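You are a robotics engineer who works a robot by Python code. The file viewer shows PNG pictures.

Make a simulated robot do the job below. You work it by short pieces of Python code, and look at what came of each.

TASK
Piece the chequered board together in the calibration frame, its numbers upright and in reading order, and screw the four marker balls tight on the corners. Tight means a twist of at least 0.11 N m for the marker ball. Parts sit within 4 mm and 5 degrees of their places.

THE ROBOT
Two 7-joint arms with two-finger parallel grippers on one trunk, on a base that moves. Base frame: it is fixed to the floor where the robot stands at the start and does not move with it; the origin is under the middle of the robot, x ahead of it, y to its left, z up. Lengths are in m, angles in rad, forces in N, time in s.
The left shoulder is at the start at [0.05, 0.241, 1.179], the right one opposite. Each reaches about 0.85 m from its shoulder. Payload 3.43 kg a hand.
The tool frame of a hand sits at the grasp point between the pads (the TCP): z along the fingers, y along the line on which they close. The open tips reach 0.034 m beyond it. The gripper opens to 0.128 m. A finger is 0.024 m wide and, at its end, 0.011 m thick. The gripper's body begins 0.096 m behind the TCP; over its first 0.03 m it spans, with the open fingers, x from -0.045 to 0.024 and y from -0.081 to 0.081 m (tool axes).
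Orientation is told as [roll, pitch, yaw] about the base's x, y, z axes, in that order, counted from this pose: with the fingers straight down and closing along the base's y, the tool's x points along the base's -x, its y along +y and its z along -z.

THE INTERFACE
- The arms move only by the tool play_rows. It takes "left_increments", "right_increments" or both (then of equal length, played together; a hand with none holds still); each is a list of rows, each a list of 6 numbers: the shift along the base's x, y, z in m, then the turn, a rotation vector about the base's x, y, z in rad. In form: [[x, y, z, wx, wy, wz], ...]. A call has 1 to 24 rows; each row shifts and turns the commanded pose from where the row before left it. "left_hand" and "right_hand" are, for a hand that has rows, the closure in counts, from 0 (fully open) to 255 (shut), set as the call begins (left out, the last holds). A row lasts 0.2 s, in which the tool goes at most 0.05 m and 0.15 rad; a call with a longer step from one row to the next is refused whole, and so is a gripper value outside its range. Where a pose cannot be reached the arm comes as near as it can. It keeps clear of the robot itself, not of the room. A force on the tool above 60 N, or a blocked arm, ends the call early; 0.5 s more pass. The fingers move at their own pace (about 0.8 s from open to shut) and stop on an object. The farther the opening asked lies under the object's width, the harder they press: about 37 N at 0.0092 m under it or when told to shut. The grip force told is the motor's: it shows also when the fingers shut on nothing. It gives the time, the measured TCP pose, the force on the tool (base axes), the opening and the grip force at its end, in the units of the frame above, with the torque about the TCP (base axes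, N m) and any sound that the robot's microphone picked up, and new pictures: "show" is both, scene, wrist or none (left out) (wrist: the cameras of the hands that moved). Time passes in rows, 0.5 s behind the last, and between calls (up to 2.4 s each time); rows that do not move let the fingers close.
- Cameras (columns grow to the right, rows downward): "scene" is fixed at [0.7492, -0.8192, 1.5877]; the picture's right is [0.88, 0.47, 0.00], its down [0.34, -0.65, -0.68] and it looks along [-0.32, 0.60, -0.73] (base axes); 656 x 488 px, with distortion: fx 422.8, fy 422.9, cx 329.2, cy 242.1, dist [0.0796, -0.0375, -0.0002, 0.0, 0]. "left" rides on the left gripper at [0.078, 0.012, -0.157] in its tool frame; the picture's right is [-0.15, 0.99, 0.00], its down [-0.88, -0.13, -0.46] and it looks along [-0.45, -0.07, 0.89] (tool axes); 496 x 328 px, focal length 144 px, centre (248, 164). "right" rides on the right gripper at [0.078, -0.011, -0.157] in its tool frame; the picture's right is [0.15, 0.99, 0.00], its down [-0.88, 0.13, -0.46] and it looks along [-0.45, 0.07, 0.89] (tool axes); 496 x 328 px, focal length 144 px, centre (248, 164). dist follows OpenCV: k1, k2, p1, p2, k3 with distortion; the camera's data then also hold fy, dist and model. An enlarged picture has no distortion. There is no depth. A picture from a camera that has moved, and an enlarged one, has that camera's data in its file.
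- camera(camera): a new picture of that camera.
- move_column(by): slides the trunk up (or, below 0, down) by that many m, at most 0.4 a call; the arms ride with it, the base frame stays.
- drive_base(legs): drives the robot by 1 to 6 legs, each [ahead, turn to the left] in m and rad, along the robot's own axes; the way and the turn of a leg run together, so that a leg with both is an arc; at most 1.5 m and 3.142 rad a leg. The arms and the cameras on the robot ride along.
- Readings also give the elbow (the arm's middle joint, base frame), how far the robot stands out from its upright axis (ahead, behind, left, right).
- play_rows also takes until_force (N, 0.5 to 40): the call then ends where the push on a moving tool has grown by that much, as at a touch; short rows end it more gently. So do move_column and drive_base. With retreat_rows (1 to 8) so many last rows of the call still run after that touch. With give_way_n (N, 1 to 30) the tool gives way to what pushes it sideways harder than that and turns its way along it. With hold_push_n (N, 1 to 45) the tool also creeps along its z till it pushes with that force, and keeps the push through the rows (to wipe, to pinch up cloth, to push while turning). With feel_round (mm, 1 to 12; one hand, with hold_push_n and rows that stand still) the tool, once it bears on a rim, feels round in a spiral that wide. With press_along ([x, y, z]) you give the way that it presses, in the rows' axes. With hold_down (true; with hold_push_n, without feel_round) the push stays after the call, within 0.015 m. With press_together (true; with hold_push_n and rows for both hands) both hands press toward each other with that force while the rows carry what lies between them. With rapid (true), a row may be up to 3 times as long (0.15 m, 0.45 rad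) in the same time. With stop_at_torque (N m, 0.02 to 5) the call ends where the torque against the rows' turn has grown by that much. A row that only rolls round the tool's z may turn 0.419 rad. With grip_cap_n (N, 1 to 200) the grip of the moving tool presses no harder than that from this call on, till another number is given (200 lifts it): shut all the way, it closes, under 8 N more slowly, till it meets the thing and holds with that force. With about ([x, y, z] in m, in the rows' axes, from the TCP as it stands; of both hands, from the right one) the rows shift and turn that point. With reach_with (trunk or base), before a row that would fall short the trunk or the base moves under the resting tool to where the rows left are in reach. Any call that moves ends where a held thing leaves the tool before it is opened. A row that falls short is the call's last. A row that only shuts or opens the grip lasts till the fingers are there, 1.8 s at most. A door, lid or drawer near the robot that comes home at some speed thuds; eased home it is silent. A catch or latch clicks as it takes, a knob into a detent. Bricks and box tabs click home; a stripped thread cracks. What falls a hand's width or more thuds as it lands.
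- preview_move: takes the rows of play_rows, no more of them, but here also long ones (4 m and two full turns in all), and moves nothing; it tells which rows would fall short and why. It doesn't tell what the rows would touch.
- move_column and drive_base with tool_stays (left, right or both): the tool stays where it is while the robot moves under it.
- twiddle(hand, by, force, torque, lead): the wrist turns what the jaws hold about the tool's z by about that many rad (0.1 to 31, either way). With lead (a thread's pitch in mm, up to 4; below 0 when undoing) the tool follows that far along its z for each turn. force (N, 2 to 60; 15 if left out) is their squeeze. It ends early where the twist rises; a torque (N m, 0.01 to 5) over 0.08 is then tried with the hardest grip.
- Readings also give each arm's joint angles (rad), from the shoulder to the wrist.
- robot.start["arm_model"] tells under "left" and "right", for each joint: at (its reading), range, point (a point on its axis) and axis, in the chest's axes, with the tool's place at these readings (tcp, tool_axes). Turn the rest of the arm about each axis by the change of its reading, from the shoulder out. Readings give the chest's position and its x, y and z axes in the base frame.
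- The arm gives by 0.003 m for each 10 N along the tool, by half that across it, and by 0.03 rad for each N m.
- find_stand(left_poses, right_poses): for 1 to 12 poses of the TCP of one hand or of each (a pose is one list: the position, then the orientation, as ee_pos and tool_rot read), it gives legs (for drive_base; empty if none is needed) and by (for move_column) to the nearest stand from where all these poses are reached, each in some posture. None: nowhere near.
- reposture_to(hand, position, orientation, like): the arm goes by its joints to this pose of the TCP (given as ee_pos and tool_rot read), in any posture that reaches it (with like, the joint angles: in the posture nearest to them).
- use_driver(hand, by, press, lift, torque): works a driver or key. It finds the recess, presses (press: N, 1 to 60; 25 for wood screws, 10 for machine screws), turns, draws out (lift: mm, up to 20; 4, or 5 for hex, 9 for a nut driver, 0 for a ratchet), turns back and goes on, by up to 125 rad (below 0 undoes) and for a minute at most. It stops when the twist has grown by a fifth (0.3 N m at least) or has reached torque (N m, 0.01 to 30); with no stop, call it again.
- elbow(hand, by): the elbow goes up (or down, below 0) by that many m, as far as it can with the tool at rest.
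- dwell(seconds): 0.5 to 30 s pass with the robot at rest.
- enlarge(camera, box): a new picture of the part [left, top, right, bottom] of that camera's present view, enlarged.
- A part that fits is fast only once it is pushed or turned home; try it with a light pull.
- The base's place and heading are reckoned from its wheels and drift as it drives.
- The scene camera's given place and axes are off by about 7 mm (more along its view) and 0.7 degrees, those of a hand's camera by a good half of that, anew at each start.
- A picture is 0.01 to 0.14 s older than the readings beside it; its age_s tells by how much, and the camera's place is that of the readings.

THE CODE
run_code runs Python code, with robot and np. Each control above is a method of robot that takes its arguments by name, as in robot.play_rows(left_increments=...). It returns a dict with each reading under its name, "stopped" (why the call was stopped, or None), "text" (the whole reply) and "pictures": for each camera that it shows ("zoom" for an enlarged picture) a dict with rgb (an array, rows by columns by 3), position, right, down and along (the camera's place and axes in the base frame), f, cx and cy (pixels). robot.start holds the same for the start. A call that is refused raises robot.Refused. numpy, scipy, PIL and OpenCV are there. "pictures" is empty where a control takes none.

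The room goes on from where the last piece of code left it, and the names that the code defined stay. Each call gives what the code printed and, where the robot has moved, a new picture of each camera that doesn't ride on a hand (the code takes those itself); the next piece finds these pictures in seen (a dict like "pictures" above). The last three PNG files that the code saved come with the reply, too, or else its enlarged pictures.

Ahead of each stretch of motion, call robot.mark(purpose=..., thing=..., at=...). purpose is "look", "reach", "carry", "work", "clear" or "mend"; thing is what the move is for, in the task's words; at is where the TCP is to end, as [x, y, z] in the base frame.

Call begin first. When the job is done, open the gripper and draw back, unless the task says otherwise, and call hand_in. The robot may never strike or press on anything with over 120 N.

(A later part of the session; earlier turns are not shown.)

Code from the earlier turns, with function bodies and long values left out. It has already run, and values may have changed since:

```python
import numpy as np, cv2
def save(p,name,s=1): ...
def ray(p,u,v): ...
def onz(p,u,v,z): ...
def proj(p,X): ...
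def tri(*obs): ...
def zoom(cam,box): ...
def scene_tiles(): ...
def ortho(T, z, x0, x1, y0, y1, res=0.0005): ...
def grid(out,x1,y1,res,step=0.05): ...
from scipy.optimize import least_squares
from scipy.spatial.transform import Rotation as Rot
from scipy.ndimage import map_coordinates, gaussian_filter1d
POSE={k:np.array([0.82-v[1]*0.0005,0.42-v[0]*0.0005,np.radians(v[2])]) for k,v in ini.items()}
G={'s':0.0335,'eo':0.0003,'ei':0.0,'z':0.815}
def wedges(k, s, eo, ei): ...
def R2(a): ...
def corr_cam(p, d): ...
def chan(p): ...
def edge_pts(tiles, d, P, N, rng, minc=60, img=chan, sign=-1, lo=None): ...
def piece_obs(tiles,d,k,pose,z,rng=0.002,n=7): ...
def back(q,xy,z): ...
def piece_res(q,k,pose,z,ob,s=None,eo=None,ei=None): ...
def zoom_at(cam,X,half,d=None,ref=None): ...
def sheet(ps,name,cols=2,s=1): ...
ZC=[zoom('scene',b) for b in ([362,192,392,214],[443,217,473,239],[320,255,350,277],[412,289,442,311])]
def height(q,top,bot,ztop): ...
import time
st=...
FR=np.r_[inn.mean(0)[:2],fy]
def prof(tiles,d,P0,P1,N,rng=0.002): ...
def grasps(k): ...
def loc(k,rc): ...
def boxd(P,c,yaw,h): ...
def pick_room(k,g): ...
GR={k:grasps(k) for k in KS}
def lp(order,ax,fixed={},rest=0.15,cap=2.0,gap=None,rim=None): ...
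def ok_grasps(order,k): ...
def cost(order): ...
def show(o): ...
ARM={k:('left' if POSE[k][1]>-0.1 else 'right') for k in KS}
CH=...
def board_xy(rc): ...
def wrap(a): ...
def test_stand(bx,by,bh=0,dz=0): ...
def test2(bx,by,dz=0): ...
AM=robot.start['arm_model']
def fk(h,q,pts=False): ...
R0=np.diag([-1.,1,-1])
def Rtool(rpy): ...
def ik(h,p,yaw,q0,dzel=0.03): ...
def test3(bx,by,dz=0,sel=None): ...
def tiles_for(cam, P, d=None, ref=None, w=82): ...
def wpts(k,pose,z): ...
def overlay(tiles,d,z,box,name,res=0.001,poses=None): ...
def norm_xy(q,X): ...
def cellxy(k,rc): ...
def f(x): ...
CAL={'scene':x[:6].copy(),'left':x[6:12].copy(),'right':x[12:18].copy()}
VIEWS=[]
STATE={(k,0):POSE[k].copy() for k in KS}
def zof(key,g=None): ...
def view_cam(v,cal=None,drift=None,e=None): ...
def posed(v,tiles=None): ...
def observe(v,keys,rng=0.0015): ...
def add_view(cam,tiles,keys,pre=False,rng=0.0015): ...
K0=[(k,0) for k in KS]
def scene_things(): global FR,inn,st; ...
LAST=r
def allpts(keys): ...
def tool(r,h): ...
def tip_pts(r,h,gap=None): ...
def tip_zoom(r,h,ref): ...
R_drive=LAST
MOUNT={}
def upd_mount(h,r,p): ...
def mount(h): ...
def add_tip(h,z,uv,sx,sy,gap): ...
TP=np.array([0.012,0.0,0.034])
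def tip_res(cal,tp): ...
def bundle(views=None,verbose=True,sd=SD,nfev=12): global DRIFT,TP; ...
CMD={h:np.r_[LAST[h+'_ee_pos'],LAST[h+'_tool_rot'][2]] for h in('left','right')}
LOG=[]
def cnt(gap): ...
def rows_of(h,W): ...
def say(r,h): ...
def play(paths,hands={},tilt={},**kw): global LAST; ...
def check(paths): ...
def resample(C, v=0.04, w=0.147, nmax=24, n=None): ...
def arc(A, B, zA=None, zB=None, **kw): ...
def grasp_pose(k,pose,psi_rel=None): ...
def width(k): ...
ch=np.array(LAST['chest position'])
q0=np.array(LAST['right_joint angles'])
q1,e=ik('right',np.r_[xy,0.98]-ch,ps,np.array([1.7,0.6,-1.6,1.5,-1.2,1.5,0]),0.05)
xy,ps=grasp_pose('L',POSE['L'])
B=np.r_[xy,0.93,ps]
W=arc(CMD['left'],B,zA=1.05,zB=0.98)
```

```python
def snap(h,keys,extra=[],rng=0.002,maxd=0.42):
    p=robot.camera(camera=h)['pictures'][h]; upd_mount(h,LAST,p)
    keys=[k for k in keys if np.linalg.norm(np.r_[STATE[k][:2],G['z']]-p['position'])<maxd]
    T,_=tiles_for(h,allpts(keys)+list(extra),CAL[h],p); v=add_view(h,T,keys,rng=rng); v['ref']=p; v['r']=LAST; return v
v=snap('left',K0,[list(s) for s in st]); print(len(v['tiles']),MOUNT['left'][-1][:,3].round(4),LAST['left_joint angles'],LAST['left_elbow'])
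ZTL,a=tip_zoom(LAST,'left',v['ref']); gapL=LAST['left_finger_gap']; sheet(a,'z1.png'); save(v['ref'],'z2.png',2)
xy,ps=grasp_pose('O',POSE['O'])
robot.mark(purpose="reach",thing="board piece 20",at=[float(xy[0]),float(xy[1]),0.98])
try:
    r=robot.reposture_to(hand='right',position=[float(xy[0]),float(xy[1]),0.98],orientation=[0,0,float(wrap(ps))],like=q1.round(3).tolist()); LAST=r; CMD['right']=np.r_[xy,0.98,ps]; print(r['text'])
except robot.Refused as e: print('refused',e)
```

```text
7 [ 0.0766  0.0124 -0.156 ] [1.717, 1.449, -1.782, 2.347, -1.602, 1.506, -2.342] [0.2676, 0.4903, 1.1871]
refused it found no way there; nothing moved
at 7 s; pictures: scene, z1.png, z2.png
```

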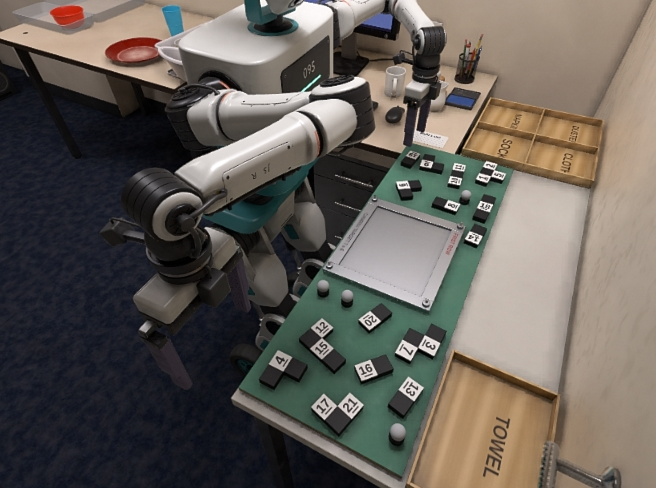

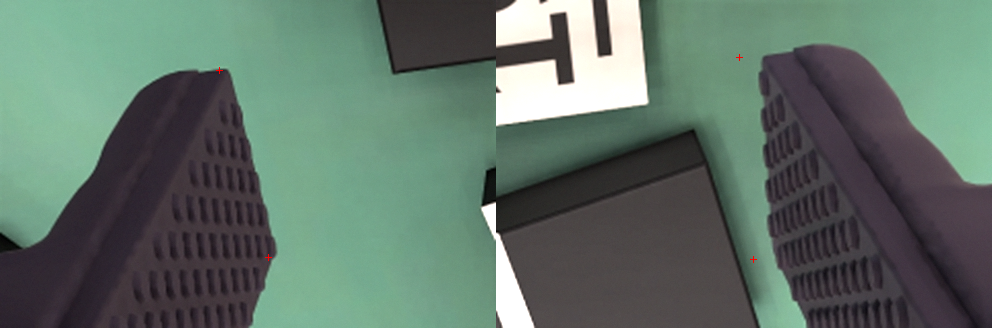

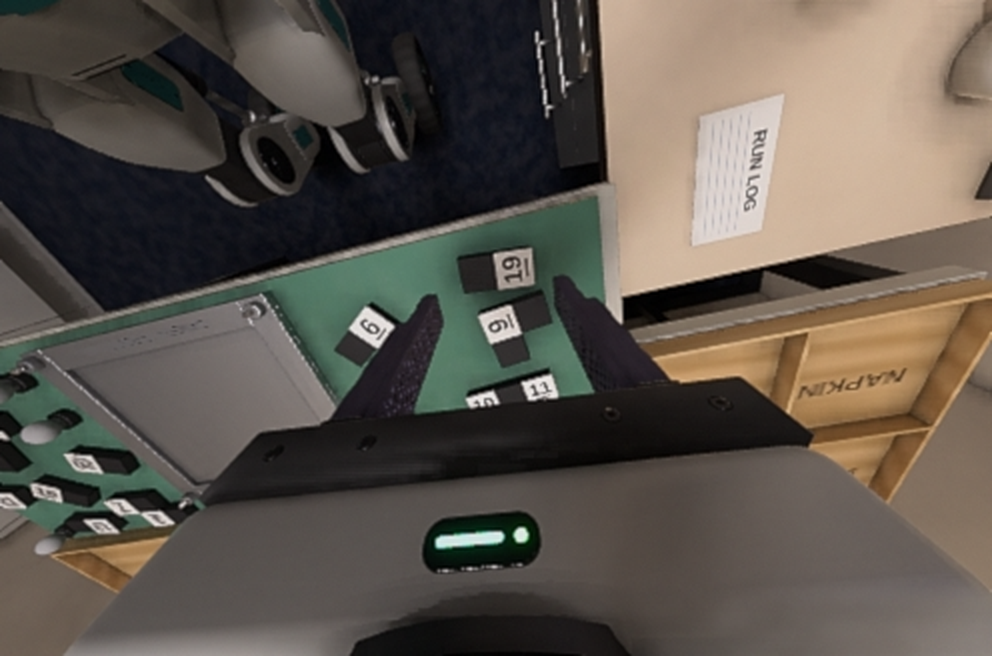

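```python
def pv(h,W):
    r=robot.preview_move(**{h+'_increments':rows_of(h,np.array(W,float))}); return r['text'][:330]
Op=np.r_[xy,0.93,ps]; Ot=np.r_[board_xy((5,2.5)),0.88,np.pi]; Ht=np.r_[board_xy((4,0)),0.88,1.5*np.pi]
print(pv('right',[Op])); print(pv('right',[Op,Op-[0,0,0.07,0],Op,Ot]))
print(pv('right',[[0.68,-0.48,0.95,1.3],Op,Op-[0,0,0.07,0],Op,Ot]))
print(pv('right',[[0.72,-0.48,0.93,1.3],[0.72,-0.3,0.93,2.5],Op,Op-[0,0,0.07,0],Op,Ot,Ht]))
def dev(q0,q1):
    X=np.array([fk('right',q0+t*(q1-q0))[0] for t in np.linspace(0,1,21)]); a,b=X[0],X[-1]
    t=np.clip((X-a)@(b-a)/((b-a)@(b-a)+1e-9),0,1); return np.linalg.norm(X-a-t[:,None]*(b-a),axis=1).max(),min(a[2],b[2])-X[:,2].min()
for P in ([xy[0],xy[1],0.98],[0.66,-0.38,0.98],[0.72,-0.4,0.98],[0.66,-0.55,1.0]):
    for el in (-0.15,-0.08,0.0,0.05):
        q,e=ik('right',np.array(P)-ch,ps,np.array([1.7,0.6,-1.6,1.5,-1.2,1.5,0]),el); print(P,el,q.round(2),round(e,4),np.round(dev(q0,q),3))
```

```text
right hand would fall short: row 1 (row 1: the arm would meet the robot's body; short by 0.102 m and 0.785 rad; another posture of the arm reaches the last pose; with reach_with the robot looks for a place from which the rows are in reach)
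right hand would fall short: row 1, 2, 3, 4 (row 1: the arm would meet the robot's body; short by 0.102 m and 0.785 rad; another posture of the arm reaches the last pose; with reach_with the robot looks for a place from which the rows are in reach)
right hand would fall short: row 2, 3, 4, 5 (row 2: the arm would meet the robot's body; short by 0.078 m and 0.593 rad; another posture of the arm reaches the last pose; with reach_with the robot looks for a place from which the rows are in reach)
right hand would fall short: row 2, 3, 4, 5, 6, 7 (row 2: the arm would meet the robot's body; short by 0.028 m and 0.192 rad; another posture of the arm reaches the last pose; with reach_with the robot looks for a place from which the rows are in reach)
[np.float64(0.5981961072023165), np.float64(-0.3130881479583945), 0.98] -0.15 [ 1.11  0.83 -0.85  1.89 -1.77  2.01  1.31] 0.0 [0.449 0.   ]
[np.float64(0.5981961072023165), np.float64(-0.3130881479583945), 0.98] -0.08 [ 1.14  0.85 -0.89  1.89 -1.75  1.98  1.31] 0.0 [0.453 0.   ]
[np.float64(0.5981961072023165), np.float64(-0.3130881479583945), 0.98] 0.0 [ 1.56  0.96 -1.43  1.89 -1.54  1.69  1.33] 0.0 [0.515 0.   ]
[np.float64(0.5981961072023165), np.float64(-0.3130881479583945), 0.98] 0.05 [ 1.85  0.96 -1.81  1.89 -1.42  1.52  1.32] 0.0 [0.554 0.   ]
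[0.66, -0.38, 0.98] -0.15 [ 1.12  0.81 -0.78  1.58 -1.9   2.01  0.97] 0.0 [0.474 0.   ]
[0.66, -0.38, 0.98] -0.08 [ 1.14  0.82 -0.81  1.58 -1.88  1.99  0.98] 0.0 [0.477 0.   ]
[0.66, -0.38, 0.98] 0.0 [ 1.56  0.95 -1.44  1.58 -1.58  1.7   1.03] 0.0 [0.547 0.   ]
[0.66, -0.38, 0.98] 0.05 [ 1.85  0.94 -1.85  1.58 -1.41  1.52  1.01] 0.0 [0.592 0.   ]
[0.72, -0.4, 0.98] -0.15 [ 1.19  0.65 -0.72  1.23 -2.11  2.01  0.73] 0.0 [0.497 0.   ]
[0.72, -0.4, 0.98] -0.08 [ 1.19  0.65 -0.73  1.23 -2.1   2.    0.74] 0.0 [0.498 0.   ]
[0.72, -0.4, 0.98] 0.0 [ 1.56  0.8  -1.42  1.23 -1.63  1.7   0.83] 0.0 [0.569 0.   ]
[0.72, -0.4, 0.98] 0.05 [ 1.81  0.79 -1.86  1.23 -1.37  1.51  0.82] 0.0 [0.618 0.   ]
[0.66, -0.55, 1.0] -0.15 [ 1.14  0.98 -0.64  1.24 -2.02  2.01  0.46] 0.0 [0.47 0.  ]
[0.66, -0.55, 1.0] -0.08 [ 1.14  0.98 -0.64  1.24 -2.02  2.01  0.46] 0.0 [0.471 0.   ]
[0.66, -0.55, 1.0] 0.0 [ 1.54  1.11 -1.33  1.24 -1.65  1.77  0.52] 0.0 [0.54 0.  ]
[0.66, -0.55, 1.0] 0.05 [ 1.94  1.1  -1.95  1.24 -1.4   1.58  0.52] 0.0 [0.6 0. ]
at 7 s; pictures: scene
```

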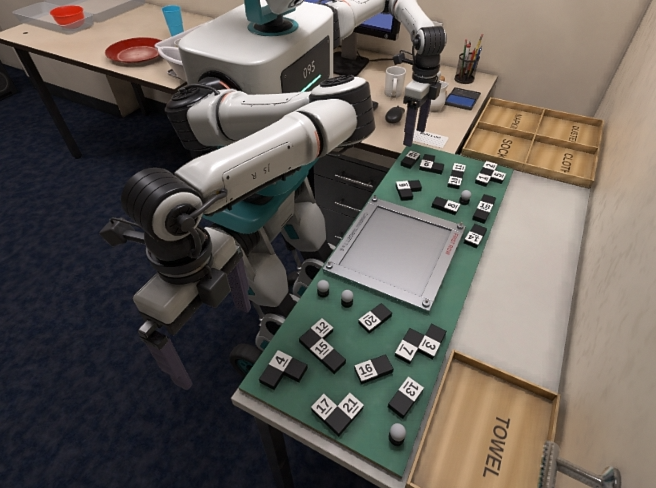

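```python
def flip(q):
    q=q.copy(); q[4]=wrap(q[4]+np.pi); q[5]=-q[5]; q[6]=wrap(q[6]+np.pi); return q
for P in ([xy[0],xy[1],0.98],[xy[0],xy[1],1.08]):
    for el in (-0.15,0.0,0.05):
        q,e=ik('right',np.array(P)-ch,ps-np.pi,np.array([1.7,0.6,-1.6,1.5,-1.2,1.5,0]),el); q=flip(q); print(np.round(P,2),el,q.round(2),round(e,4),np.round(dev(q0,q),3))
# one via posture
rg=np.array(AM['right']['range'])
def path_pts(qs,n=9):
    return [fk('right',a+t*(b-a),True) for a,b in zip(qs[:-1],qs[1:]) for t in np.linspace(0,1,n)]
def via(q1,seed):
    a,b=fk('right',q0)[0],fk('right',q1)[0]
    def f(qm):
        F=path_pts([q0,qm,q1]); X=np.array([u[0] for u in F]); t=np.clip((X-a)@(b-a)/((b-a)@(b-a)),0,1)
        d=np.linalg.norm(X-a-t[:,None]*(b-a),axis=1)
        low=np.maximum(0,0.98-ch[2]-np.array([min(u[2][5][2],u[2][3][2],u[0][2]) for u in F]))
        return np.r_[d**2*10,low*5,(qm-(q0+q1)/2)*0.03]
    so=least_squares(f,np.clip(seed,rg[:,0]+.06,rg[:,1]-.06),bounds=(rg[:,0]+.05,rg[:,1]-.05)); return so.x,np.sqrt(so.fun[:18].max()/10)
qA,_=ik('right',np.r_[xy,0.98]-ch,ps,np.array([1.7,0.6,-1.6,1.5,-1.2,1.5,0]),0.0)
qB=flip(ik('right',np.r_[xy,0.98]-ch,ps-np.pi,np.array([1.7,0.6,-1.6,1.5,-1.2,1.5,0]),0.0)[0])
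for nm,q in (('A',qA),('B',qB)):
    qm,d=via(q,(q0+q)/2); x,R,P=fk('right',qm,True); print(nm,q.round(2),'via',qm.round(2),round(d,3),(x+ch).round(2),R[:,2].round(2),'elbow',(P[3]+ch).round(2),'wrist',(P[5]+ch).round(2),np.round(dev(q0,qm),2),np.round(dev(qm,q),2))
```

```text
[ 0.6  -0.31  0.98] -0.15 [ 1.11  0.83 -0.85  1.89  1.38 -2.01  1.31] 0.0 [0.659 0.   ]
[ 0.6  -0.31  0.98] 0.0 [ 1.56  0.96 -1.43  1.89  1.6  -1.69  1.33] 0.0 [0.737 0.   ]
[ 0.6  -0.31  0.98] 0.05 [ 1.85  0.96 -1.81  1.89  1.72 -1.52  1.32] 0.0 [0.777 0.   ]
[ 0.6  -0.31  1.08] -0.15 [ 1.57  0.87 -1.12  1.8   1.68 -2.01  1.35] 0.0001 [0.705 0.   ]
[ 0.6  -0.31  1.08] 0.0 [ 1.57  0.87 -1.12  1.8   1.68 -2.01  1.35] 0.0 [0.705 0.   ]
[ 0.6  -0.31  1.08] 0.05 [ 1.8   0.92 -1.43  1.8   1.79 -1.85  1.33] 0.0 [0.739 0.   ]
A [ 1.56  0.96 -1.43  1.89 -1.54  1.69  1.33] via [-0.11  0.79  1.03  0.86 -0.81  1.96  1.42] 0.217 [ 0.47 -0.65  1.01] [0.68 0.68 0.28] elbow [ 0.2  -0.53  0.97] wrist [ 0.31 -0.81  0.94] [0.22 0.  ] [0.08 0.  ]
B [ 1.56  0.96 -1.43  1.89  1.6  -1.69  1.33] via [-0.56  1.05 -0.22  2.29  2.33  1.95  1.39] 0.212 [ 0.44 -0.6   0.95] [ 0.33 -0.94 -0.  ] elbow [ 0.14 -0.56  1.03] wrist [ 0.36 -0.38  0.95] [0.21 0.  ] [0.21 0.  ]
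at 7 s; pictures: none, as the robot has not moved
```

```python
def route_cost(qs,vb=False):
    c=0
    for a,b in zip(qs[:-1],qs[1:]):
        F=path_pts([a,b],9); X=np.array([u[0] for u in F])+ch; A,B=X[0],X[-1]
        t=np.clip((X-A)@(B-A)/((B-A)@(B-A)+1e-9),0,1); d=np.linalg.norm(X-A-t[:,None]*(B-A),axis=1).max(); sink=min(A[2],B[2])-X[:,2].min()
        Wr=np.array([u[2][5] for u in F])+ch; El=np.array([u[2][3] for u in F])+ch; Hd=np.vstack([X,Wr,(X+Wr)/2])
        body=np.linalg.norm(Hd[:,:2]-ch[:2],axis=1).min(); elb=np.linalg.norm(El[:,:2]-ch[:2],axis=1).min()
        pen=max(0,d-0.16)+max(0,sink-0.02)+max(0,0.40-body)+max(0,0.33-elb)+max(0,0.975-X[:,2].min())+max(0,1.0-Wr[:,2].min())+max(0,0.98-El[:,2].min())+max(0,Hd[:,2].max()-1.42)+max(0,-0.78-Hd[:,1].min())+max(0,Hd[:,0].max()-0.9)
        c+=np.linalg.norm(np.diff(X,axis=0),axis=1).sum()+0.05*np.linalg.norm(b-a)+30*pen
        if vb: print('  dev',d.round(3),'sink',sink.round(3),'body',body.round(2),'elb',elb.round(2),'box',Hd.min(0).round(2),Hd.max(0).round(2),'pen',round(pen,3))
    return c
from scipy.optimize import minimize
rng_=np.random.default_rng(0); t0=time.time(); best=[]
for nm,q in (('A',qA),('B',qB)):
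    seeds=[np.clip((q0+q)/2+rng_.normal(0,1,7)*[0.7,0.4,0.6,0.5,0.8,1.0,0],rg[:,0]+.1,rg[:,1]-.1) for i in range(250)]
    seeds.sort(key=lambda s:route_cost([q0,s,q]))
    for s_ in seeds[:2]:
        so=minimize(lambda x:route_cost([q0,np.r_[x,1.3],q]),s_[:6],method='Nelder-Mead',bounds=list(zip(rg[:6,0]+.1,rg[:6,1]-.1)),options=dict(maxfev=500))
        qm=np.r_[so.x,1.3]; x,R,P=fk('right',qm,True); best.append((so.fun,nm,qm))
        print(nm,round(so.fun,2),qm.round(2),'tcp',(x+ch).round(2),R[:,2].round(2),'elbow',(P[3]+ch).round(2),round(time.time()-t0)); route_cost([q0,qm,q],True)
```

```text
A 3.0 [ 1.23  0.13  0.39  1.3  -0.69  1.9   1.3 ] tcp [ 0.53 -0.3   1.4 ] [-0.63  0.7   0.35] elbow [ 0.51 -0.34  1.09] 3
  dev 0.21 sink 0.0 body 0.43 elb 0.43 box [ 0.31 -0.61  1.06] [ 0.67 -0.3   1.42] pen 0.05
  dev 0.16 sink 0.0 body 0.4 elb 0.45 box [ 0.53 -0.46  0.98] [ 0.67 -0.15  1.4 ] pen 0.0
A 1.56 [ 1.21 -0.3   0.96  0.52 -0.77  1.91  1.3 ] tcp [ 0.73 -0.28  1.28] [-0.29 -0.16  0.94] elbow [ 0.5  -0.22  1.08] 4
  dev 0.16 sink 0.0 body 0.61 elb 0.37 box [ 0.42 -0.61  1.05] [ 0.8  -0.24  1.31] pen 0
  dev 0.16 sink 0.0 body 0.49 elb 0.37 box [ 0.6  -0.4   0.98] [ 0.8  -0.15  1.38] pen 0
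B 4.73 [ 0.99 -0.3  -0.6   0.77  0.99  1.52  1.3 ] tcp [ 0.78 -0.14  1.25] [ 0.29 -0.53  0.8 ] elbow [ 0.47 -0.19  1.03] 7
  dev 0.253 sink 0.0 body 0.55 elb 0.33 box [ 0.44 -0.65  1.06] [ 0.78 -0.02  1.42] pen 0.093
  dev 0.158 sink 0.0 body 0.51 elb 0.33 box [ 0.6  -0.31  0.98] [ 0.86 -0.01  1.34] pen 0
B 8.65 [ 0.36  0.75  0.86  0.9   2.76 -1.27  1.3 ] tcp [ 0.57 -0.76  1.2 ] [0.51 0.08 0.86] elbow [ 0.3  -0.52  0.98] 8
  dev 0.175 sink 0.0 body 0.61 elb 0.43 box [ 0.44 -0.92  1.  ] [ 0.6 -0.6  1.3] pen 0.16
  dev 0.229 sink 0.0 body 0.51 elb 0.48 box [ 0.45 -0.78  0.98] [ 0.7  -0.25  1.26] pen 0.069
at 7 s; pictures: none, as the robot has not moved
```

```python
done=False
for P in ([0.62,-0.32,1.05],[0.66,-0.33,1.10],[0.70,-0.33,1.14]):
    q,e=ik('right',np.array(P)-ch,ps,np.array([1.7,0.6,-1.6,1.5,-1.2,1.5,0]),0.08); print(P,q.round(2),e)
    robot.mark(purpose="reach",thing="board piece 20",at=P)
    try:
        r=robot.reposture_to(hand='right',position=P,orientation=[0,0,float(wrap(ps))],like=q.round(3).tolist()); LAST=r; CMD['right']=np.r_[P,ps]; print(r['text']); done=True; break
    except robot.Refused as e: print('refused',e)
```

```text
[0.62, -0.32, 1.05] [ 1.98  0.9  -1.78  1.74 -1.3   1.64  1.23] 5.105131197660536e-08
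refused it found no way there; nothing moved
[0.66, -0.33, 1.1] [ 1.93  0.8  -1.6   1.48 -1.34  1.82  1.11] 3.946126934565987e-08
refused it found no way there; nothing moved
[0.7, -0.33, 1.14] [ 1.87  0.64 -1.42  1.18 -1.46  1.96  0.99] 3.92731325336332e-08
refused it found no way there; nothing moved
at 7 s; pictures: scene
```

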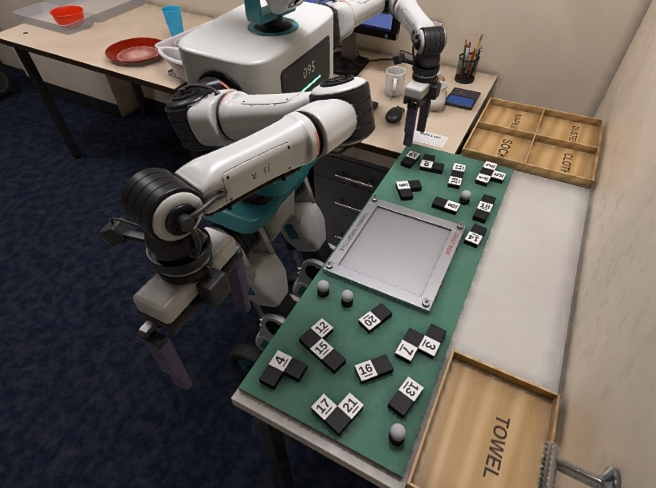

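```python
def fkv(h,Qs):
    m=AM[h]; n=len(Qs); R=np.tile(np.eye(3),(n,1,1)); t=np.zeros((n,3)); P=[]
    for i in range(7):
        Ri=Rot.from_rotvec(np.outer(Qs[:,i]-m['at'][i],m['axis'][i])).as_matrix(); p=np.array(m['point'][i])
        P.append(R@p+t); t=np.einsum('nij,nj->ni',R,p-Ri@p)+t; R=R@Ri
    return R@np.array(m['tcp'])+t+ch,P[3]+ch,P[5]+ch
def rc2(qs,vb=False):
    c=0
    for a,b in zip(qs[:-1],qs[1:]):
        X,El,Wr=fkv('right',a+np.linspace(0,1,13)[:,None]*(b-a)); A,B=X[0],X[-1]
        t=np.clip((X-A)@(B-A)/((B-A)@(B-A)+1e-9),0,1); d=np.linalg.norm(X-A-t[:,None]*(B-A),axis=1).max(); sink=min(A[2],B[2])-X[:,2].min()
        Hd=np.vstack([X,Wr]); body=np.linalg.norm(Hd[:,:2]-ch[:2],axis=1).min(); elb=np.linalg.norm(El[:,:2]-ch[:2],axis=1).min()
        low=np.where((El[:,0]>0.3)&(El[:,1]>-0.7),0.98-El[:,2],0).max()
        pen=max(0,d-0.175)+max(0,sink-0.02)+max(0,0.40-body)+max(0,0.33-elb)+max(0,0.975-X[:,2].min())+max(0,1.0-Wr[:,2].min())+max(0,low)+max(0,Hd[:,2].max()-1.45)+max(0,-0.78-Hd[:,1].min())+max(0,Hd[:,0].max()-0.92)
        c+=np.linalg.norm(np.diff(X,axis=0),axis=1).sum()+0.05*np.linalg.norm(b-a)+30*pen
        if vb: print('  dev',d.round(3),'sink',sink.round(3),'body',body.round(2),'elb',elb.round(2),'box',Hd.min(0).round(2),Hd.max(0).round(2),'pen',round(pen,3))
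    return c
from scipy.optimize import differential_evolution
bd=list(zip(rg[:6,0]+.12,rg[:6,1]-.12)); bd[1]=(-0.05,1.3); bd[3]=(0.3,2.3); VIA={}
for nm,q in (('A',qA),('B',qB)):
    so=differential_evolution(lambda x:rc2([q0,np.r_[x,1.3],q]),bd,maxiter=90,popsize=12,seed=1,polish=False,tol=1e-3)
    qm=np.r_[so.x,1.3]; x,R,P=fk('right',qm,True); VIA[nm]=qm
    print(nm,round(so.fun,2),qm.round(2),'tcp',(x+ch).round(2),R[:,2].round(2),'elbow',(P[3]+ch).round(2),'wrist',(P[5]+ch).round(2)); rc2([q0,qm,q],True)
```

```text
A 1.38 [0.3  0.79 0.49 1.02 0.34 1.89 1.3 ] tcp [ 0.45 -0.63  1.22] [-0.24  0.4   0.88] elbow [ 0.29 -0.52  0.98] wrist [ 0.51 -0.73  1.01]
  dev 0.175 sink 0.002 body 0.61 elb 0.43 box [ 0.28 -0.73  1.01] [ 0.54 -0.6   1.3 ] pen 0
  dev 0.174 sink 0.0 body 0.45 elb 0.49 box [ 0.45 -0.73  0.98] [ 0.65 -0.24  1.24] pen 0
B 3.8 [ 1.23 -0.05 -0.14  0.4   0.42  1.55  1.3 ] tcp [ 0.81 -0.32  1.32] [-0.01 -0.3   0.95] elbow [ 0.51 -0.28  1.09] wrist [ 0.81 -0.25  1.09]
  dev 0.236 sink 0.0 body 0.61 elb 0.41 box [ 0.44 -0.66  1.06] [ 0.81 -0.25  1.41] pen 0.061
  dev 0.175 sink 0.0 body 0.51 elb 0.41 box [ 0.6  -0.34  0.98] [ 0.92 -0.18  1.45] pen 0.0
at 7 s; pictures: none, as the robot has not moved
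```

```python
qm=VIA['A']; x,R=fk('right',qm); rpy=Rot.from_matrix(R@R0.T).as_euler('xyz')
xy,ps=grasp_pose('O',POSE['O'])
robot.mark(purpose="reach",thing="board piece 20",at=[float(xy[0]),float(xy[1]),0.98])
try:
    r=robot.reposture_to(hand='right',position=(x+ch).round(4).tolist(),orientation=rpy.round(4).tolist(),like=qm.round(3).tolist()); LAST=r
    print(r['stopped'],r['time_s'],r['right_ee_pos'],r['right_joint angles'],r['right_elbow'])
    if not r['stopped'] and np.abs(np.array(r['right_joint angles'])-qm).max()<0.4:
        r=robot.reposture_to(hand='right',position=[float(xy[0]),float(xy[1]),0.98],orientation=[0,0,float(wrap(ps))],like=qA.round(3).tolist()); LAST=r; CMD['right']=np.r_[xy,0.98,ps]; print(r['text'])
except robot.Refused as e: print('refused',e)
```

```text
refused it found no way there; nothing moved
at 7 s; pictures: scene
```

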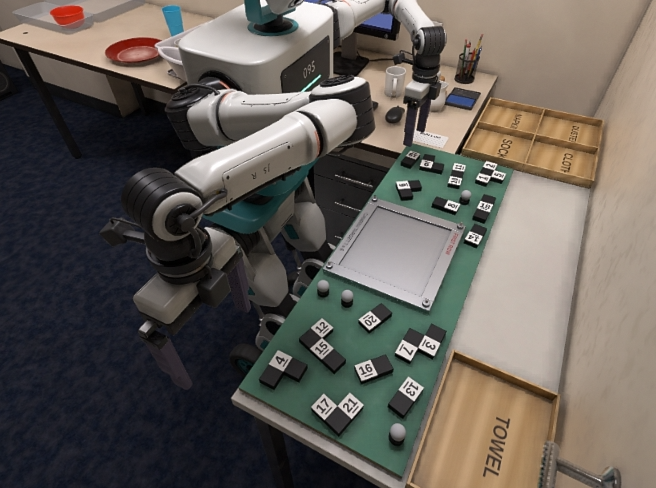

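```python
def cart_rows(poses):
    p,R=CMD['right'][:3],Rtool([0,0,CMD['right'][3]]); rows=[]
    for p1,R1 in poses:
        rows.append(list(map(float,np.r_[p1-p,Rot.from_matrix(R1@R.T).as_rotvec()]))); p,R=p1,R1
    return rows
def route_poses(qs,n):
    return [(lambda o:(o[0]+ch,o[1]))(fk('right',a+t*(b-a))) for a,b in zip(qs[:-1],qs[1:]) for t in np.linspace(0,1,n+1)[1:]]
tail=[(Op[:3],Rtool([0,0,Op[3]])),(Ot[:3],Rtool([0,0,Ot[3]]))]
for nm,qs in (('A',[q0,VIA['A'],qA]),('A2',[q0,best[1][2],qA]),('B',[q0,VIA['B'],qB])):
    t=tail if nm!='B' else [(Op[:3],Rtool([0,0,Op[3]-np.pi])),(Ot[:3],Rtool([0,0,0]))]
    rows=cart_rows(route_poses(qs,10)+t); a=np.array(rows)
    print(nm,np.linalg.norm(a[:,:3],axis=1).sum().round(2),np.linalg.norm(a[:,3:],axis=1).sum().round(2),robot.preview_move(right_increments=rows)['text'][:400])
print(LAST['text'])
```

```text
A 1.42 6.32 every row is in reach
A2 1.59 6.69 every row is in reach
B 1.96 6.7 right hand would fall short: row 18, 19, 20, 21, 22 (row 18: joint 3, 7 at its end (1 is at the shoulder); short by 0.081 m and 0.297 rad; another posture of the arm reaches the last pose; with reach_with the robot looks for a place from which the rows are in reach)
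time_s: 6.8
left_ee_pos: [0.4695, 0.2682, 0.9296]
left_tool_rot: [-0.005, -0.002, -0.094]
left_ft_force: [0.5, 0.2, 0.7]
left_wrist_torque: [0.03, 0.0, -0.01]
left_finger_gap: 0.0784
left_finger_force: 0.2
left_joint angles: [1.717, 1.449, -1.782, 2.347, -1.602, 1.506, -2.342]
left_elbow: [0.2676, 0.4903, 1.1871]
right_ee_pos: [0.444, -0.5969, 1.0636]
right_tool_rot: [0.0, -0.001, 0.005]
right_ft_force: [0.9, 0.2, 0.3]
right_wrist_torque: [0.0, -0.03, 0.0]
right_finger_gap: 0.1281
right_finger_force: 0.2
right_joint angles: [1.871, -0.035, 1.426, 1.848, 1.239, 1.632, 1.293]
right_elbow: [0.5056, -0.3041, 1.277]
left joints allow a turn about the tool's z of: [0.524, -5.236]
trunk travel left (down, up): [-0.35, 0.051]
robot x, y, heading: [0.1677, -0.0555, 0.003]
stands out: [0.41, 0.28, 0.61, 0.624]
chest position: [0.1611, -0.0547, 1.1796]
chest axes: [[1.0, 0.0031, 0.0], [-0.0031, 1.0, 0.0], [0.0, 0.0, 1.0]]
at 7 s; pictures: scene
```

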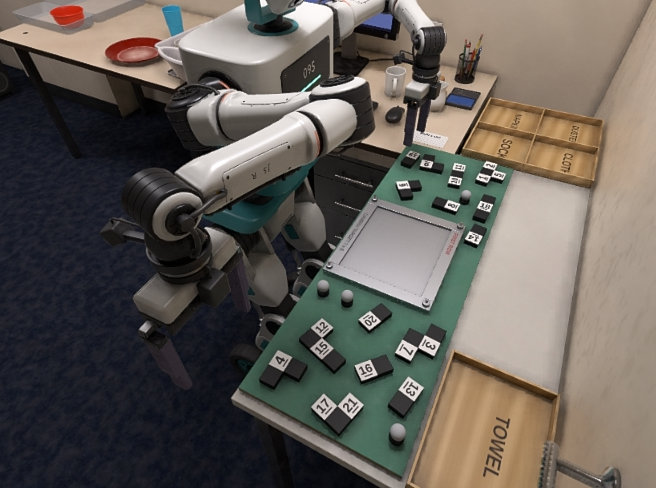

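```python
def fkv2(h,Qs):
    m=AM[h]; n=len(Qs); R=np.tile(np.eye(3),(n,1,1)); t=np.zeros((n,3)); P=[]
    for i in range(7):
        Ri=Rot.from_rotvec(np.outer(Qs[:,i]-m['at'][i],m['axis'][i])).as_matrix(); p=np.array(m['point'][i])
        P.append(R@p+t); t=np.einsum('nij,nj->ni',R,p-Ri@p)+t; R=R@Ri
    return R@np.array(m['tcp'])+t+ch,P[3]+ch,P[5]+ch,R@np.array(m['tool_axes']).T
qE,_=ik('right',np.r_[xy,0.95]-ch,ps,np.array([1.7,0.6,-1.6,1.5,-1.2,1.5,0]),0.0)
def bez(x,n):
    t=np.linspace(0,1,n)[:,None]; return (1-t)**3*q0+3*(1-t)**2*t*x[:7]+3*(1-t)*t**2*x[7:]+t**3*qE
def rc3(x,vb=False):
    Qs=bez(x,25); X,El,Wr,R=fkv2('right',Qs); Hd=np.vstack([X,Wr])
    dr=Rot.from_matrix(R[1:]@R[:-1].transpose(0,2,1)).magnitude(); dx=np.linalg.norm(np.diff(X,axis=0),axis=1)
    body=np.linalg.norm(Hd[:,:2]-ch[:2],axis=1).min(); elb=np.linalg.norm(El[:,:2]-ch[:2],axis=1).min()
    lim=np.maximum(0,np.maximum(rg[:,0]+0.15-Qs,Qs-rg[:,1]+0.15)).max()+max(0,0.55-Qs[:,5].min())+max(0,0.6-Qs[:,3].min())+max(0,-0.04-Qs[:,1].min())
    pen=lim*0.3+max(0,0.42-body)+max(0,0.35-elb)+max(0,0.945-X[:,2].min())+max(0,1.02-Wr[:,2].min())+max(0,0.97-El[:,2].min())+max(0,Hd[:,2].max()-1.40)+max(0,-0.78-Hd[:,1].min())+max(0,Hd[:,0].max()-0.92)
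    n=np.maximum(dr/0.148,dx/0.048).sum()
    if vb: print('rows',n.round(1),'len',dx.sum().round(2),'rot',dr.sum().round(2),'body',body.round(2),'box',Hd.min(0).round(2),Hd.max(0).round(2),'pen',round(pen,3))
    return n+5*dx.sum()+500*pen
x0=np.r_[VIA['A']*1.33-0.33*q0,VIA['A']*1.33-0.33*qE]
so=minimize(rc3,x0,method='Nelder-Mead',options=dict(maxfev=6000,adaptive=True)); so=minimize(rc3,so.x,method='Nelder-Mead',options=dict(maxfev=6000,adaptive=True)); xb=so.x; rc3(xb,True)
X,El,Wr,R=fkv2('right',bez(xb,21))
for i in range(0,21,2): print(bez(xb,21)[i].round(2),X[i].round(2),R[i][:,2].round(2),El[i].round(2))
print(robot.preview_move(right_increments=cart_rows(list(zip(X[1:],R[1:]))+tail))['text'])
```

```text
rows 32.2 len 1.06 rot 4.77 body 0.42 box [ 0.19 -0.65  0.95] [ 0.61 -0.31  1.32] pen 0.0
[ 1.87 -0.04  1.42  1.85  1.24  1.63  1.3 ] [ 0.44 -0.6   1.06] [ 0. -0. -1.] [ 0.51 -0.31  1.27]
[1.43 0.22 1.11 1.85 0.87 1.73 1.3 ] [ 0.25 -0.6   1.12] [-0.67  0.08 -0.74] [ 0.51 -0.38  1.15]
[1.03 0.47 0.92 1.82 0.56 1.8  1.18] [ 0.19 -0.55  1.23] [-0.9   0.36 -0.24] [ 0.45 -0.45  1.05]
[0.7  0.71 0.8  1.78 0.27 1.84 0.98] [ 0.24 -0.49  1.3 ] [-0.74  0.66  0.1 ] [ 0.37 -0.51  1.01]
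[0.44 0.92 0.71 1.73 0.02 1.86 0.75] [ 0.33 -0.44  1.31] [-0.45  0.88  0.16] [ 0.3  -0.55  1.02]
[ 0.29  1.09  0.61  1.68 -0.23  1.85  0.54] [ 0.41 -0.41  1.28] [-0.2   0.98  0.02] [ 0.26 -0.58  1.06]
[ 0.24  1.21  0.46  1.65 -0.46  1.83  0.39] [ 0.47 -0.4   1.22] [-0.05  0.98 -0.21] [ 0.25 -0.59  1.08]
[ 0.33  1.27  0.21  1.64 -0.71  1.79  0.35] [ 0.52 -0.4   1.15] [ 0.01  0.89 -0.45] [ 0.26 -0.59  1.1 ]
[ 0.57  1.26 -0.18  1.67 -0.96  1.73  0.46] [ 0.55 -0.39  1.07] [-0.01  0.75 -0.66] [ 0.28 -0.59  1.11]
[ 0.98  1.16 -0.75  1.76 -1.25  1.67  0.77] [ 0.58 -0.34  1.  ] [-0.08  0.5  -0.86] [ 0.33 -0.58  1.11]
[ 1.57  0.97 -1.54  1.9  -1.56  1.59  1.33] [ 0.6  -0.31  0.95] [ 0.  0. -1.] [ 0.4  -0.54  1.18]
every row is in reach
at 7 s; pictures: scene
```

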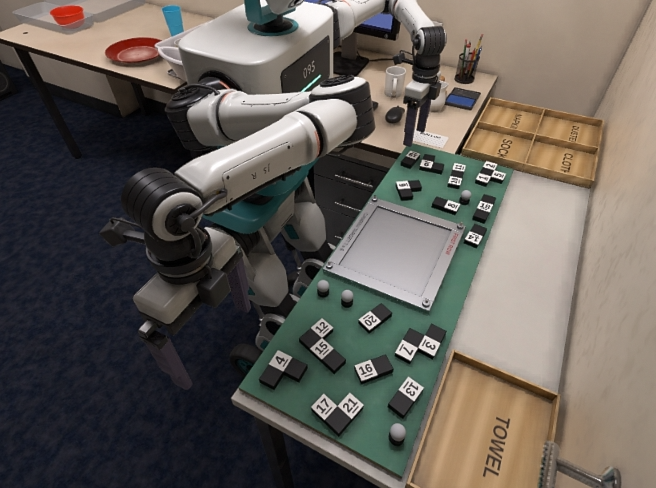

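```python
X,El,Wr,R=fkv2('right',bez(xb,400))
# blend the model's small offsets out so that the path starts and ends on the true poses
tt=np.linspace(0,1,400)[:,None]; X=X+(1-tt)*(CMD['right'][:3]-X[0])+tt*(np.r_[xy,0.95]-X[-1])
L=np.r_[0,np.cumsum(np.maximum(Rot.from_matrix(R[1:]@R[:-1].transpose(0,2,1)).magnitude()/0.148,np.linalg.norm(np.diff(X,axis=0),axis=1)/0.048))]
idx=np.searchsorted(L,np.linspace(0,L[-1],37)[1:]-1e-9); poses=[(X[i],R[i]) for i in idx]; poses[-1]=(np.r_[xy,0.95],Rtool([0,0,ps]))
rows=cart_rows(poses); a=np.array(rows); print(np.linalg.norm(a[:,:3],axis=1).max(),np.linalg.norm(a[:,3:],axis=1).max())
robot.mark(purpose="reach",thing="board piece 20",at=[float(xy[0]),float(xy[1]),0.95])
print(robot.preview_move(right_increments=rows[:18])['text'])
r=robot.play_rows(right_increments=rows[:18],right_hand=cnt(width('O')+0.011)); LAST=r
print(r['stopped'],r['right_ee_pos'],poses[17][0].round(4),r['right_joint angles'],r['right_elbow'])
t=robot.preview_move(right_increments=rows[18:])['text']; print(t)
if not r['stopped'] and 'every row' in t and np.linalg.norm(np.array(r['right_ee_pos'])-poses[17][0])<0.01:
    r=robot.play_rows(right_increments=rows[18:]); LAST=r; CMD['right']=np.r_[xy,0.95,ps]; say(r,'right'); print(r['right_joint angles'],r['right_elbow'])
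```

```text
0.03954462867296682 0.14547160889836128
every row is in reach
None [0.2917, -0.4577, 1.3169] [ 0.2903 -0.4559  1.3168] [1.119, 0.407, 0.97, 1.751, -0.222, 1.887, 1.529] [0.4651, -0.4341, 1.0672]
every row is in reach
right t 15.5 pos [0.599, -0.314, 0.9505] rot [-0.001, 0.001, 2.74] err mm [ 0.8 -0.9  0.5] yaw 0.0019 F [-0.3, -1.1, 0.0] T [0.01, 0.0, -0.02] gap 0.0785 0.0 stop None
[1.203, 0.918, -1.08, 1.895, -1.723, 1.82, 1.307] [0.4023, -0.5342, 1.111]
at 15 s; pictures: scene
```

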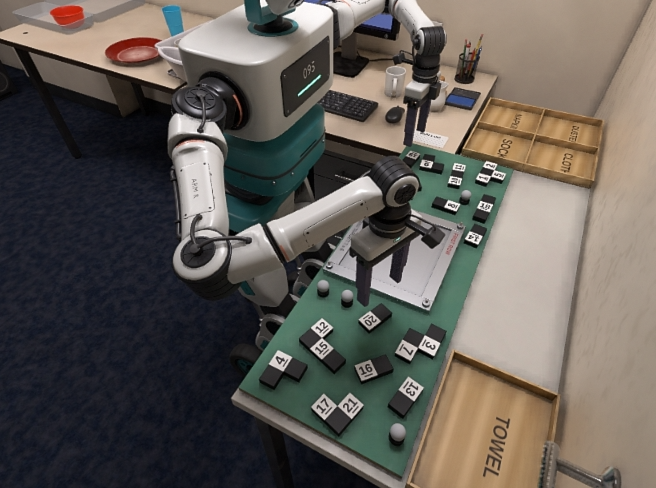

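```python
v=snap('right',K0,[list(s) for s in st]); print(len(v['tiles']),MOUNT['right'][-1][:,3].round(4),MOUNT['right'][-1][:,0].round(4),MOUNT['right'][-1][:,2].round(4))
def cam_tool(h,p):
    # tool pose that follows from the picture's camera pose and the mean mount
    M=np.mean(MOUNT[h],0); C=np.array([p['right'],p['down'],p['along']],float).T; U,_,Vt=np.linalg.svd(C@M[:,:3].T); R=U@Vt
    return np.array(p['position'])-R@M[:,3],R
def tip_zoom(h,ref,gap):
    t,R=cam_tool(h,ref); P=np.array([t+R@np.array([sx*TP[0],sy*(gap/2+TP[1]),TP[2]]) for sy in(-1,1) for sx in(-1,1)]); Z=[]; ims=[]
    for j in (0,2):
        z=zoom_at(h,P[j:j+2].mean(0),20,CAL[h],ref); Z.append(z); im=np.clip(np.asarray(z['rgb'])*1.3,0,255).astype(np.uint8).copy()
        for u,v in proj(corr_cam(z,CAL[h]),P[j:j+2]): cv2.drawMarker(im,(int(round(u)),int(round(v))),(255,0,0),cv2.MARKER_CROSS,7,1)
        ims.append(im)
    return Z,ims
bundle()
ZTR,b=tip_zoom('right',v['ref'],0.0785); ZTL,a=tip_zoom('left',VIEWS[-2]['ref'],0.0784); sheet(a+b,'z1.png'); save(v['ref'],'z2.png',2)
```

```text
10 [ 0.0785 -0.0127 -0.1577] [ 1.477e-01  9.891e-01 -9.000e-04] [-0.4529  0.0685  0.8889]
rms 0.49 n 2745 {'s': 0.03399, 'eo': 0.00017, 'ei': 0.00017, 'z': 0.82524, 'dz': 0.006} sig z 0.00059 drift [ 0.0022 -0.0005 -0.0006] TP [0.0115 0.0002 0.034 ]
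  scene [15.5  3.5 10.9  0.9 -4.1  5.7] +- [0.1 0.5 0.6 0.6 0.5 0.7]
  left [-1.   3.2  3.5 -0.9  1.1  4.2] +- [0.7 0.7 0.8 0.2 0.2 0.6]
  right [ 4.8 -5.3 -4.7  2.5 -1.7  8.7] +- [0.7 0.7 0.7 0.2 0.2 0.6]
  e right [-0.36 -0.14  0.44 -0.05 -0.12  0.17] 193
  e left [-0.22 -1.36 -0.8   0.26 -0.25 -0.37] 578
  e right [-0.28 -0.44 -0.87 -0.04 -0.15 -0.42] 443
  e left [-1.22 -0.69  0.91 -0.18  0.1   0.59] 119
  e right [ 1.28 -1.11 -0.51  0.    0.36  0.25] 262
at 15 s; pictures: z1.png, z2.png
```

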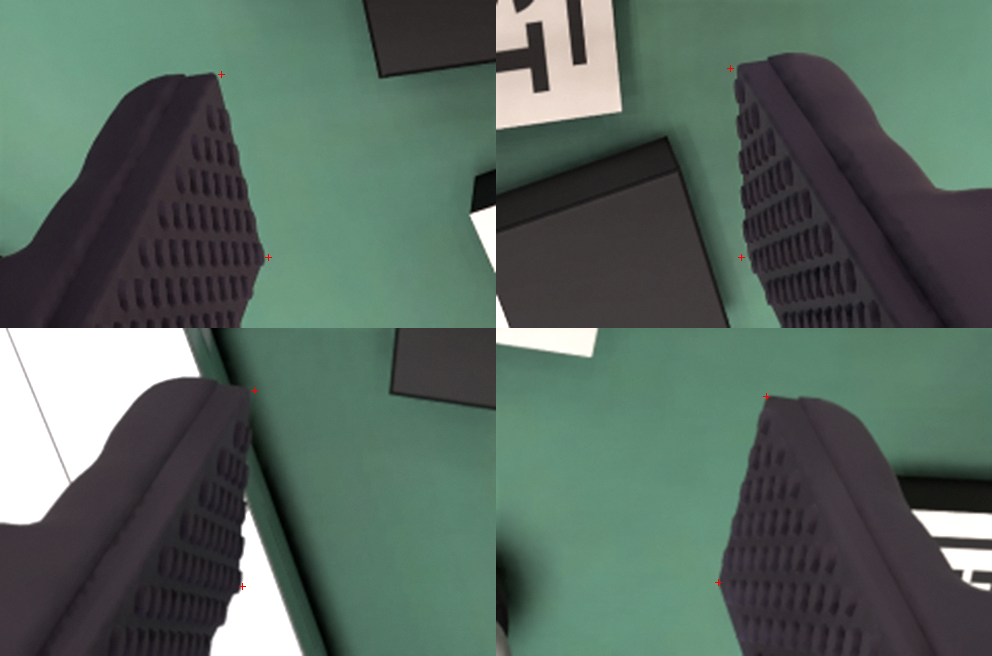

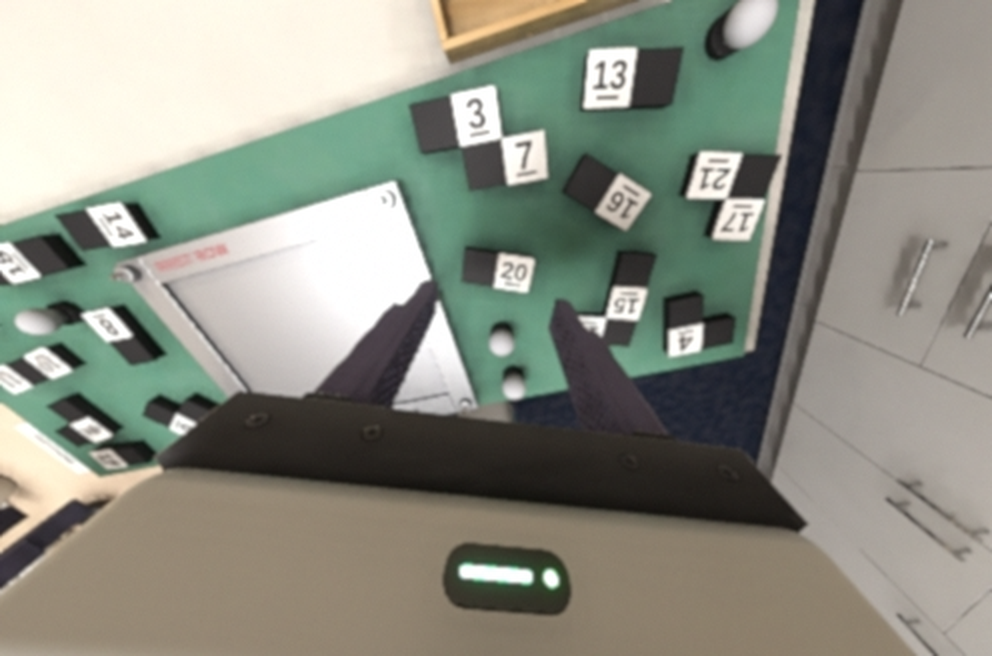

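```python
def mount(h):
    sg=1 if h=='left' else -1; a=sg*np.radians(8.42); t=np.arccos(0.8899)
    return dict(position=np.array([0.0777,sg*0.0115,-0.157]),right=np.array([-np.sin(a),np.cos(a),0]),
        along=np.array([-np.sin(t)*np.cos(a),-np.sin(t)*np.sin(a),np.cos(t)]),down=np.array([-np.cos(t)*np.cos(a),-np.cos(t)*np.sin(a),-np.sin(t)]))
def cam_tool(h,p):
    m=mount(h); M=np.array([m['right'],m['down'],m['along']]).T; C=np.array([p['right'],p['down'],p['along']],float).T; U,_,Vt=np.linalg.svd(C@M.T); R=U@Vt
    return np.array(p['position'])-R@m['position'],R
def true_tool(v):
    # tool pose from the fitted camera pose of a view
    q=view_cam(v); m=corr_cam(mount(v['cam']),CAL[v['cam']]); M=np.array([m['right'],m['down'],m['along']]).T
    R=np.array([q['right'],q['down'],q['along']]).T@M.T; return q['position']-R@m['position'],R
for h,Z,pts,gp in (('left',ZTL,[(216,74),(264,258),(241,66),(251,258)],0.0784),('right',ZTR,[(252,61),(240,258),(270,68),(225,256)],0.0785)):
    for i,uv in enumerate(pts): add_tip(h,Z[i//2],uv,1 if i%2==0 else -1,-1 if i<2 else 1,gp)
SE=np.r_[[0.0012]*3,[0.0005]*3]
for v in VIEWS: observe(v,v['keys'])
bundle(); print((tip_res(CAL,TP)*1000).round(2)); scene_things()
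def patch(T,c,z,half=0.012,res=0.00012,mark=[]):
    im=ortho(T,z,c[0]-half,c[0]+half,c[1]-half,c[1]+half,res)[:int(2*half/res),:int(2*half/res)].copy(); n=half/res
    for u in (0,1): cv2.line(im,(int(n),0 if u else int(2*n)-15),(int(n),15 if u else int(2*n)),(255,0,0),1); cv2.line(im,(0 if u else int(2*n)-15,int(n)),(15 if u else int(2*n),int(n)),(255,0,0),1)
    im[int(n),int(n)]=(255,0,0)
    for rad in mark: cv2.circle(im,(int(n),int(n)),int(round(rad/res)),(255,0,0),1)
    return im
VS=[posed(VIEWS[0],ZC)]+[posed(VIEWS[i]) for i in (1,3,4,5,6)]
sheet([patch(T,s_[:2],s_[2],mark=[0.003]) for s_ in st for T in VS],'z1.png',6)
```

```text
rms 0.48 n 2762 {'s': 0.034, 'eo': 0.00017, 'ei': 0.00017, 'z': 0.82649, 'dz': 0.006} sig z 0.00063 drift [ 0.0022 -0.0002 -0.0003] TP [0.0117 0.0008 0.034 ]
  scene [15.5  3.3 10.8  0.9 -4.5  3.9] +- [0.1 0.6 0.6 0.8 0.6 0.8]
  left [-1.   3.4  2.9 -1.1  1.7  3.3] +- [0.8 0.8 0.8 0.2 0.2 0.7]
  right [ 5.2 -6.2 -5.1  1.8 -0.9  7. ] +- [0.8 0.7 0.8 0.2 0.2 0.6]
  e right [0.37 0.08 0.44 0.04 0.   0.16] 193
  e left [-0.11 -1.42 -0.83  0.29 -0.01 -0.07] 578
  e right [ 0.8  -0.82 -0.33  0.25  0.27 -0.9 ] 443
  e left [-0.72 -0.49  1.   -0.29  0.28  0.94] 119
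  e right [ 0.4  -1.22  0.02 -0.15 -0.38 -0.16] 263
[-0.14  0.05  0.19  0.02  0.06  0.1  -0.17  0.06  0.03  0.11 -0.22 -0.01
  0.24 -0.11 -0.02  0.11  0.26 -0.06  0.2   0.02 -0.3  -0.06 -0.1  -0.23
 -0.14  0.04 -0.15  0.01  0.27 -0.   -0.15 -0.14]
FR [ 0.567  -0.1    -0.0044] studs [[0.4491, 0.0356, 0.8433], [0.6859, 0.0344, 0.8433], [0.4479, -0.2353, 0.8433], [0.6848, -0.2362, 0.8433]] [ 0.5669 -0.1004  0.8433] [[np.float64(0.205), np.float64(0.2051), np.float64(0.2381), np.float64(0.2388)], [np.float64(0.2369), np.float64(0.2369), np.float64(0.2709), np.float64(0.2705)]] {'a': array([ 0.4666, -0.3012,  0.8385]), 'b': array([ 0.5264, -0.3015,  0.8385]), 'c': array([ 0.7252, -0.5197,  0.8385]), 'd': array([0.667 , 0.1526, 0.8385])}
at 15 s; pictures: z1.png
```

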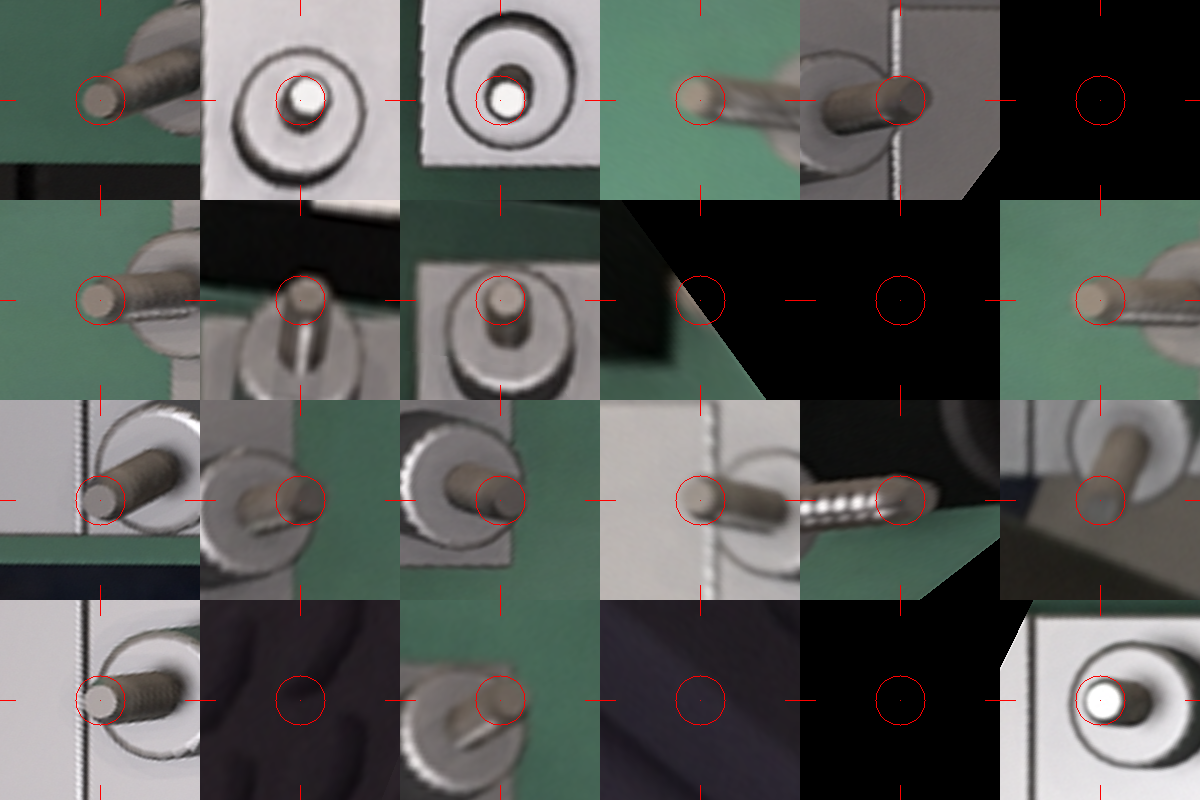

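```python
vi=[0,1,3,4,5,6]
picks={0:{0:(100,101),1:(107,96),3:(108,99),4:(100,99),5:(108,98)},1:{0:(97,101),1:(107,97),3:(106,99),6:(99,100)},2:{0:(100,102),1:(105,101),3:(103,101),4:(100,101),6:(100,102)},3:{0:(100,102),3:(108,100),6:(103,101)}}
SOBS={i:[(j,norm_xy(view_cam(VIEWS[j]),st[i]+[(100-v)*0.00012,(100-u)*0.00012,0])[0]) for j,(u,v) in d.items()] for i,d in picks.items()}
def fit_frame():
    global FR,STUD
    def S(x): return [np.r_[x[:2]+R2(x[2])@(np.array(sg)*x[4:6]/2),x[3]] for sg in((-1,1),(1,1),(-1,-1),(1,-1))]
    def f(x):
        return np.concatenate([(norm_xy(view_cam(VIEWS[j]),S(x)[i])[0]-xy)*np.linalg.norm(S(x)[i]-VIEWS[j]['p']['position'])*1000 for i,o in SOBS.items() for j,xy in o])
    so=least_squares(f,np.r_[FR,0.844,0.237,0.271]); FR=so.x[:3]; STUD=np.array(S(so.x)); print('frame',so.x.round(5),'res',so.fun.std().round(2),'stud top over piece top',(so.x[3]-G['z']).round(4))
fit_frame()
def fprof(T,ax,sg,z,lo=-0.7,hi=0.7):
    half=(0.1025,0.1195); n=np.zeros(2); n[ax]=sg; t=np.array([-n[1],n[0]])
    ts=np.linspace(-0.003,0.003,31); best=None
    for a in np.arange(lo,hi,0.2):
        P=np.array([[np.r_[FR[:2]+R2(FR[2])@(n*(half[ax]+u)+t*half[1-ax]*w),z] for u in ts] for w in np.linspace(a,a+0.2,15)])
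        for p in T:
            uv=proj(p,P); H,W=p['rgb'].shape[:2]
            if uv.min()>0 and uv[...,0].max()<W and uv[...,1].max()<H:
                o=map_coordinates(np.asarray(p['rgb'])[...,1].astype(float),[uv[...,1],uv[...,0]],order=1).mean(0)
                if best is None or o.max()>best.max(): best=o
    return best
import io
zr=G['z']-0.0145+0.013
ims=[]
for j in (0,1,3,4,6):
    T=posed(VIEWS[j],(VIEWS[j]['tiles']+(ZC if j==0 else [])))
    for sg in ((-1,1),(1,1),(-1,-1),(1,-1)):
        ims.append(patch(T,FR[:2]+R2(FR[2])@(np.array(sg)*[0.1025,0.1195]),zr,half=0.008,res=0.00008))
sheet([ims[j*4+i] for i in range(4) for j in range(5)],'z1.png',5)
```

```text
frame [ 0.5669  -0.10088 -0.00502  0.84373  0.23674  0.27044] res 0.15 stud top over piece top 0.0172
at 15 s; pictures: z1.png
```

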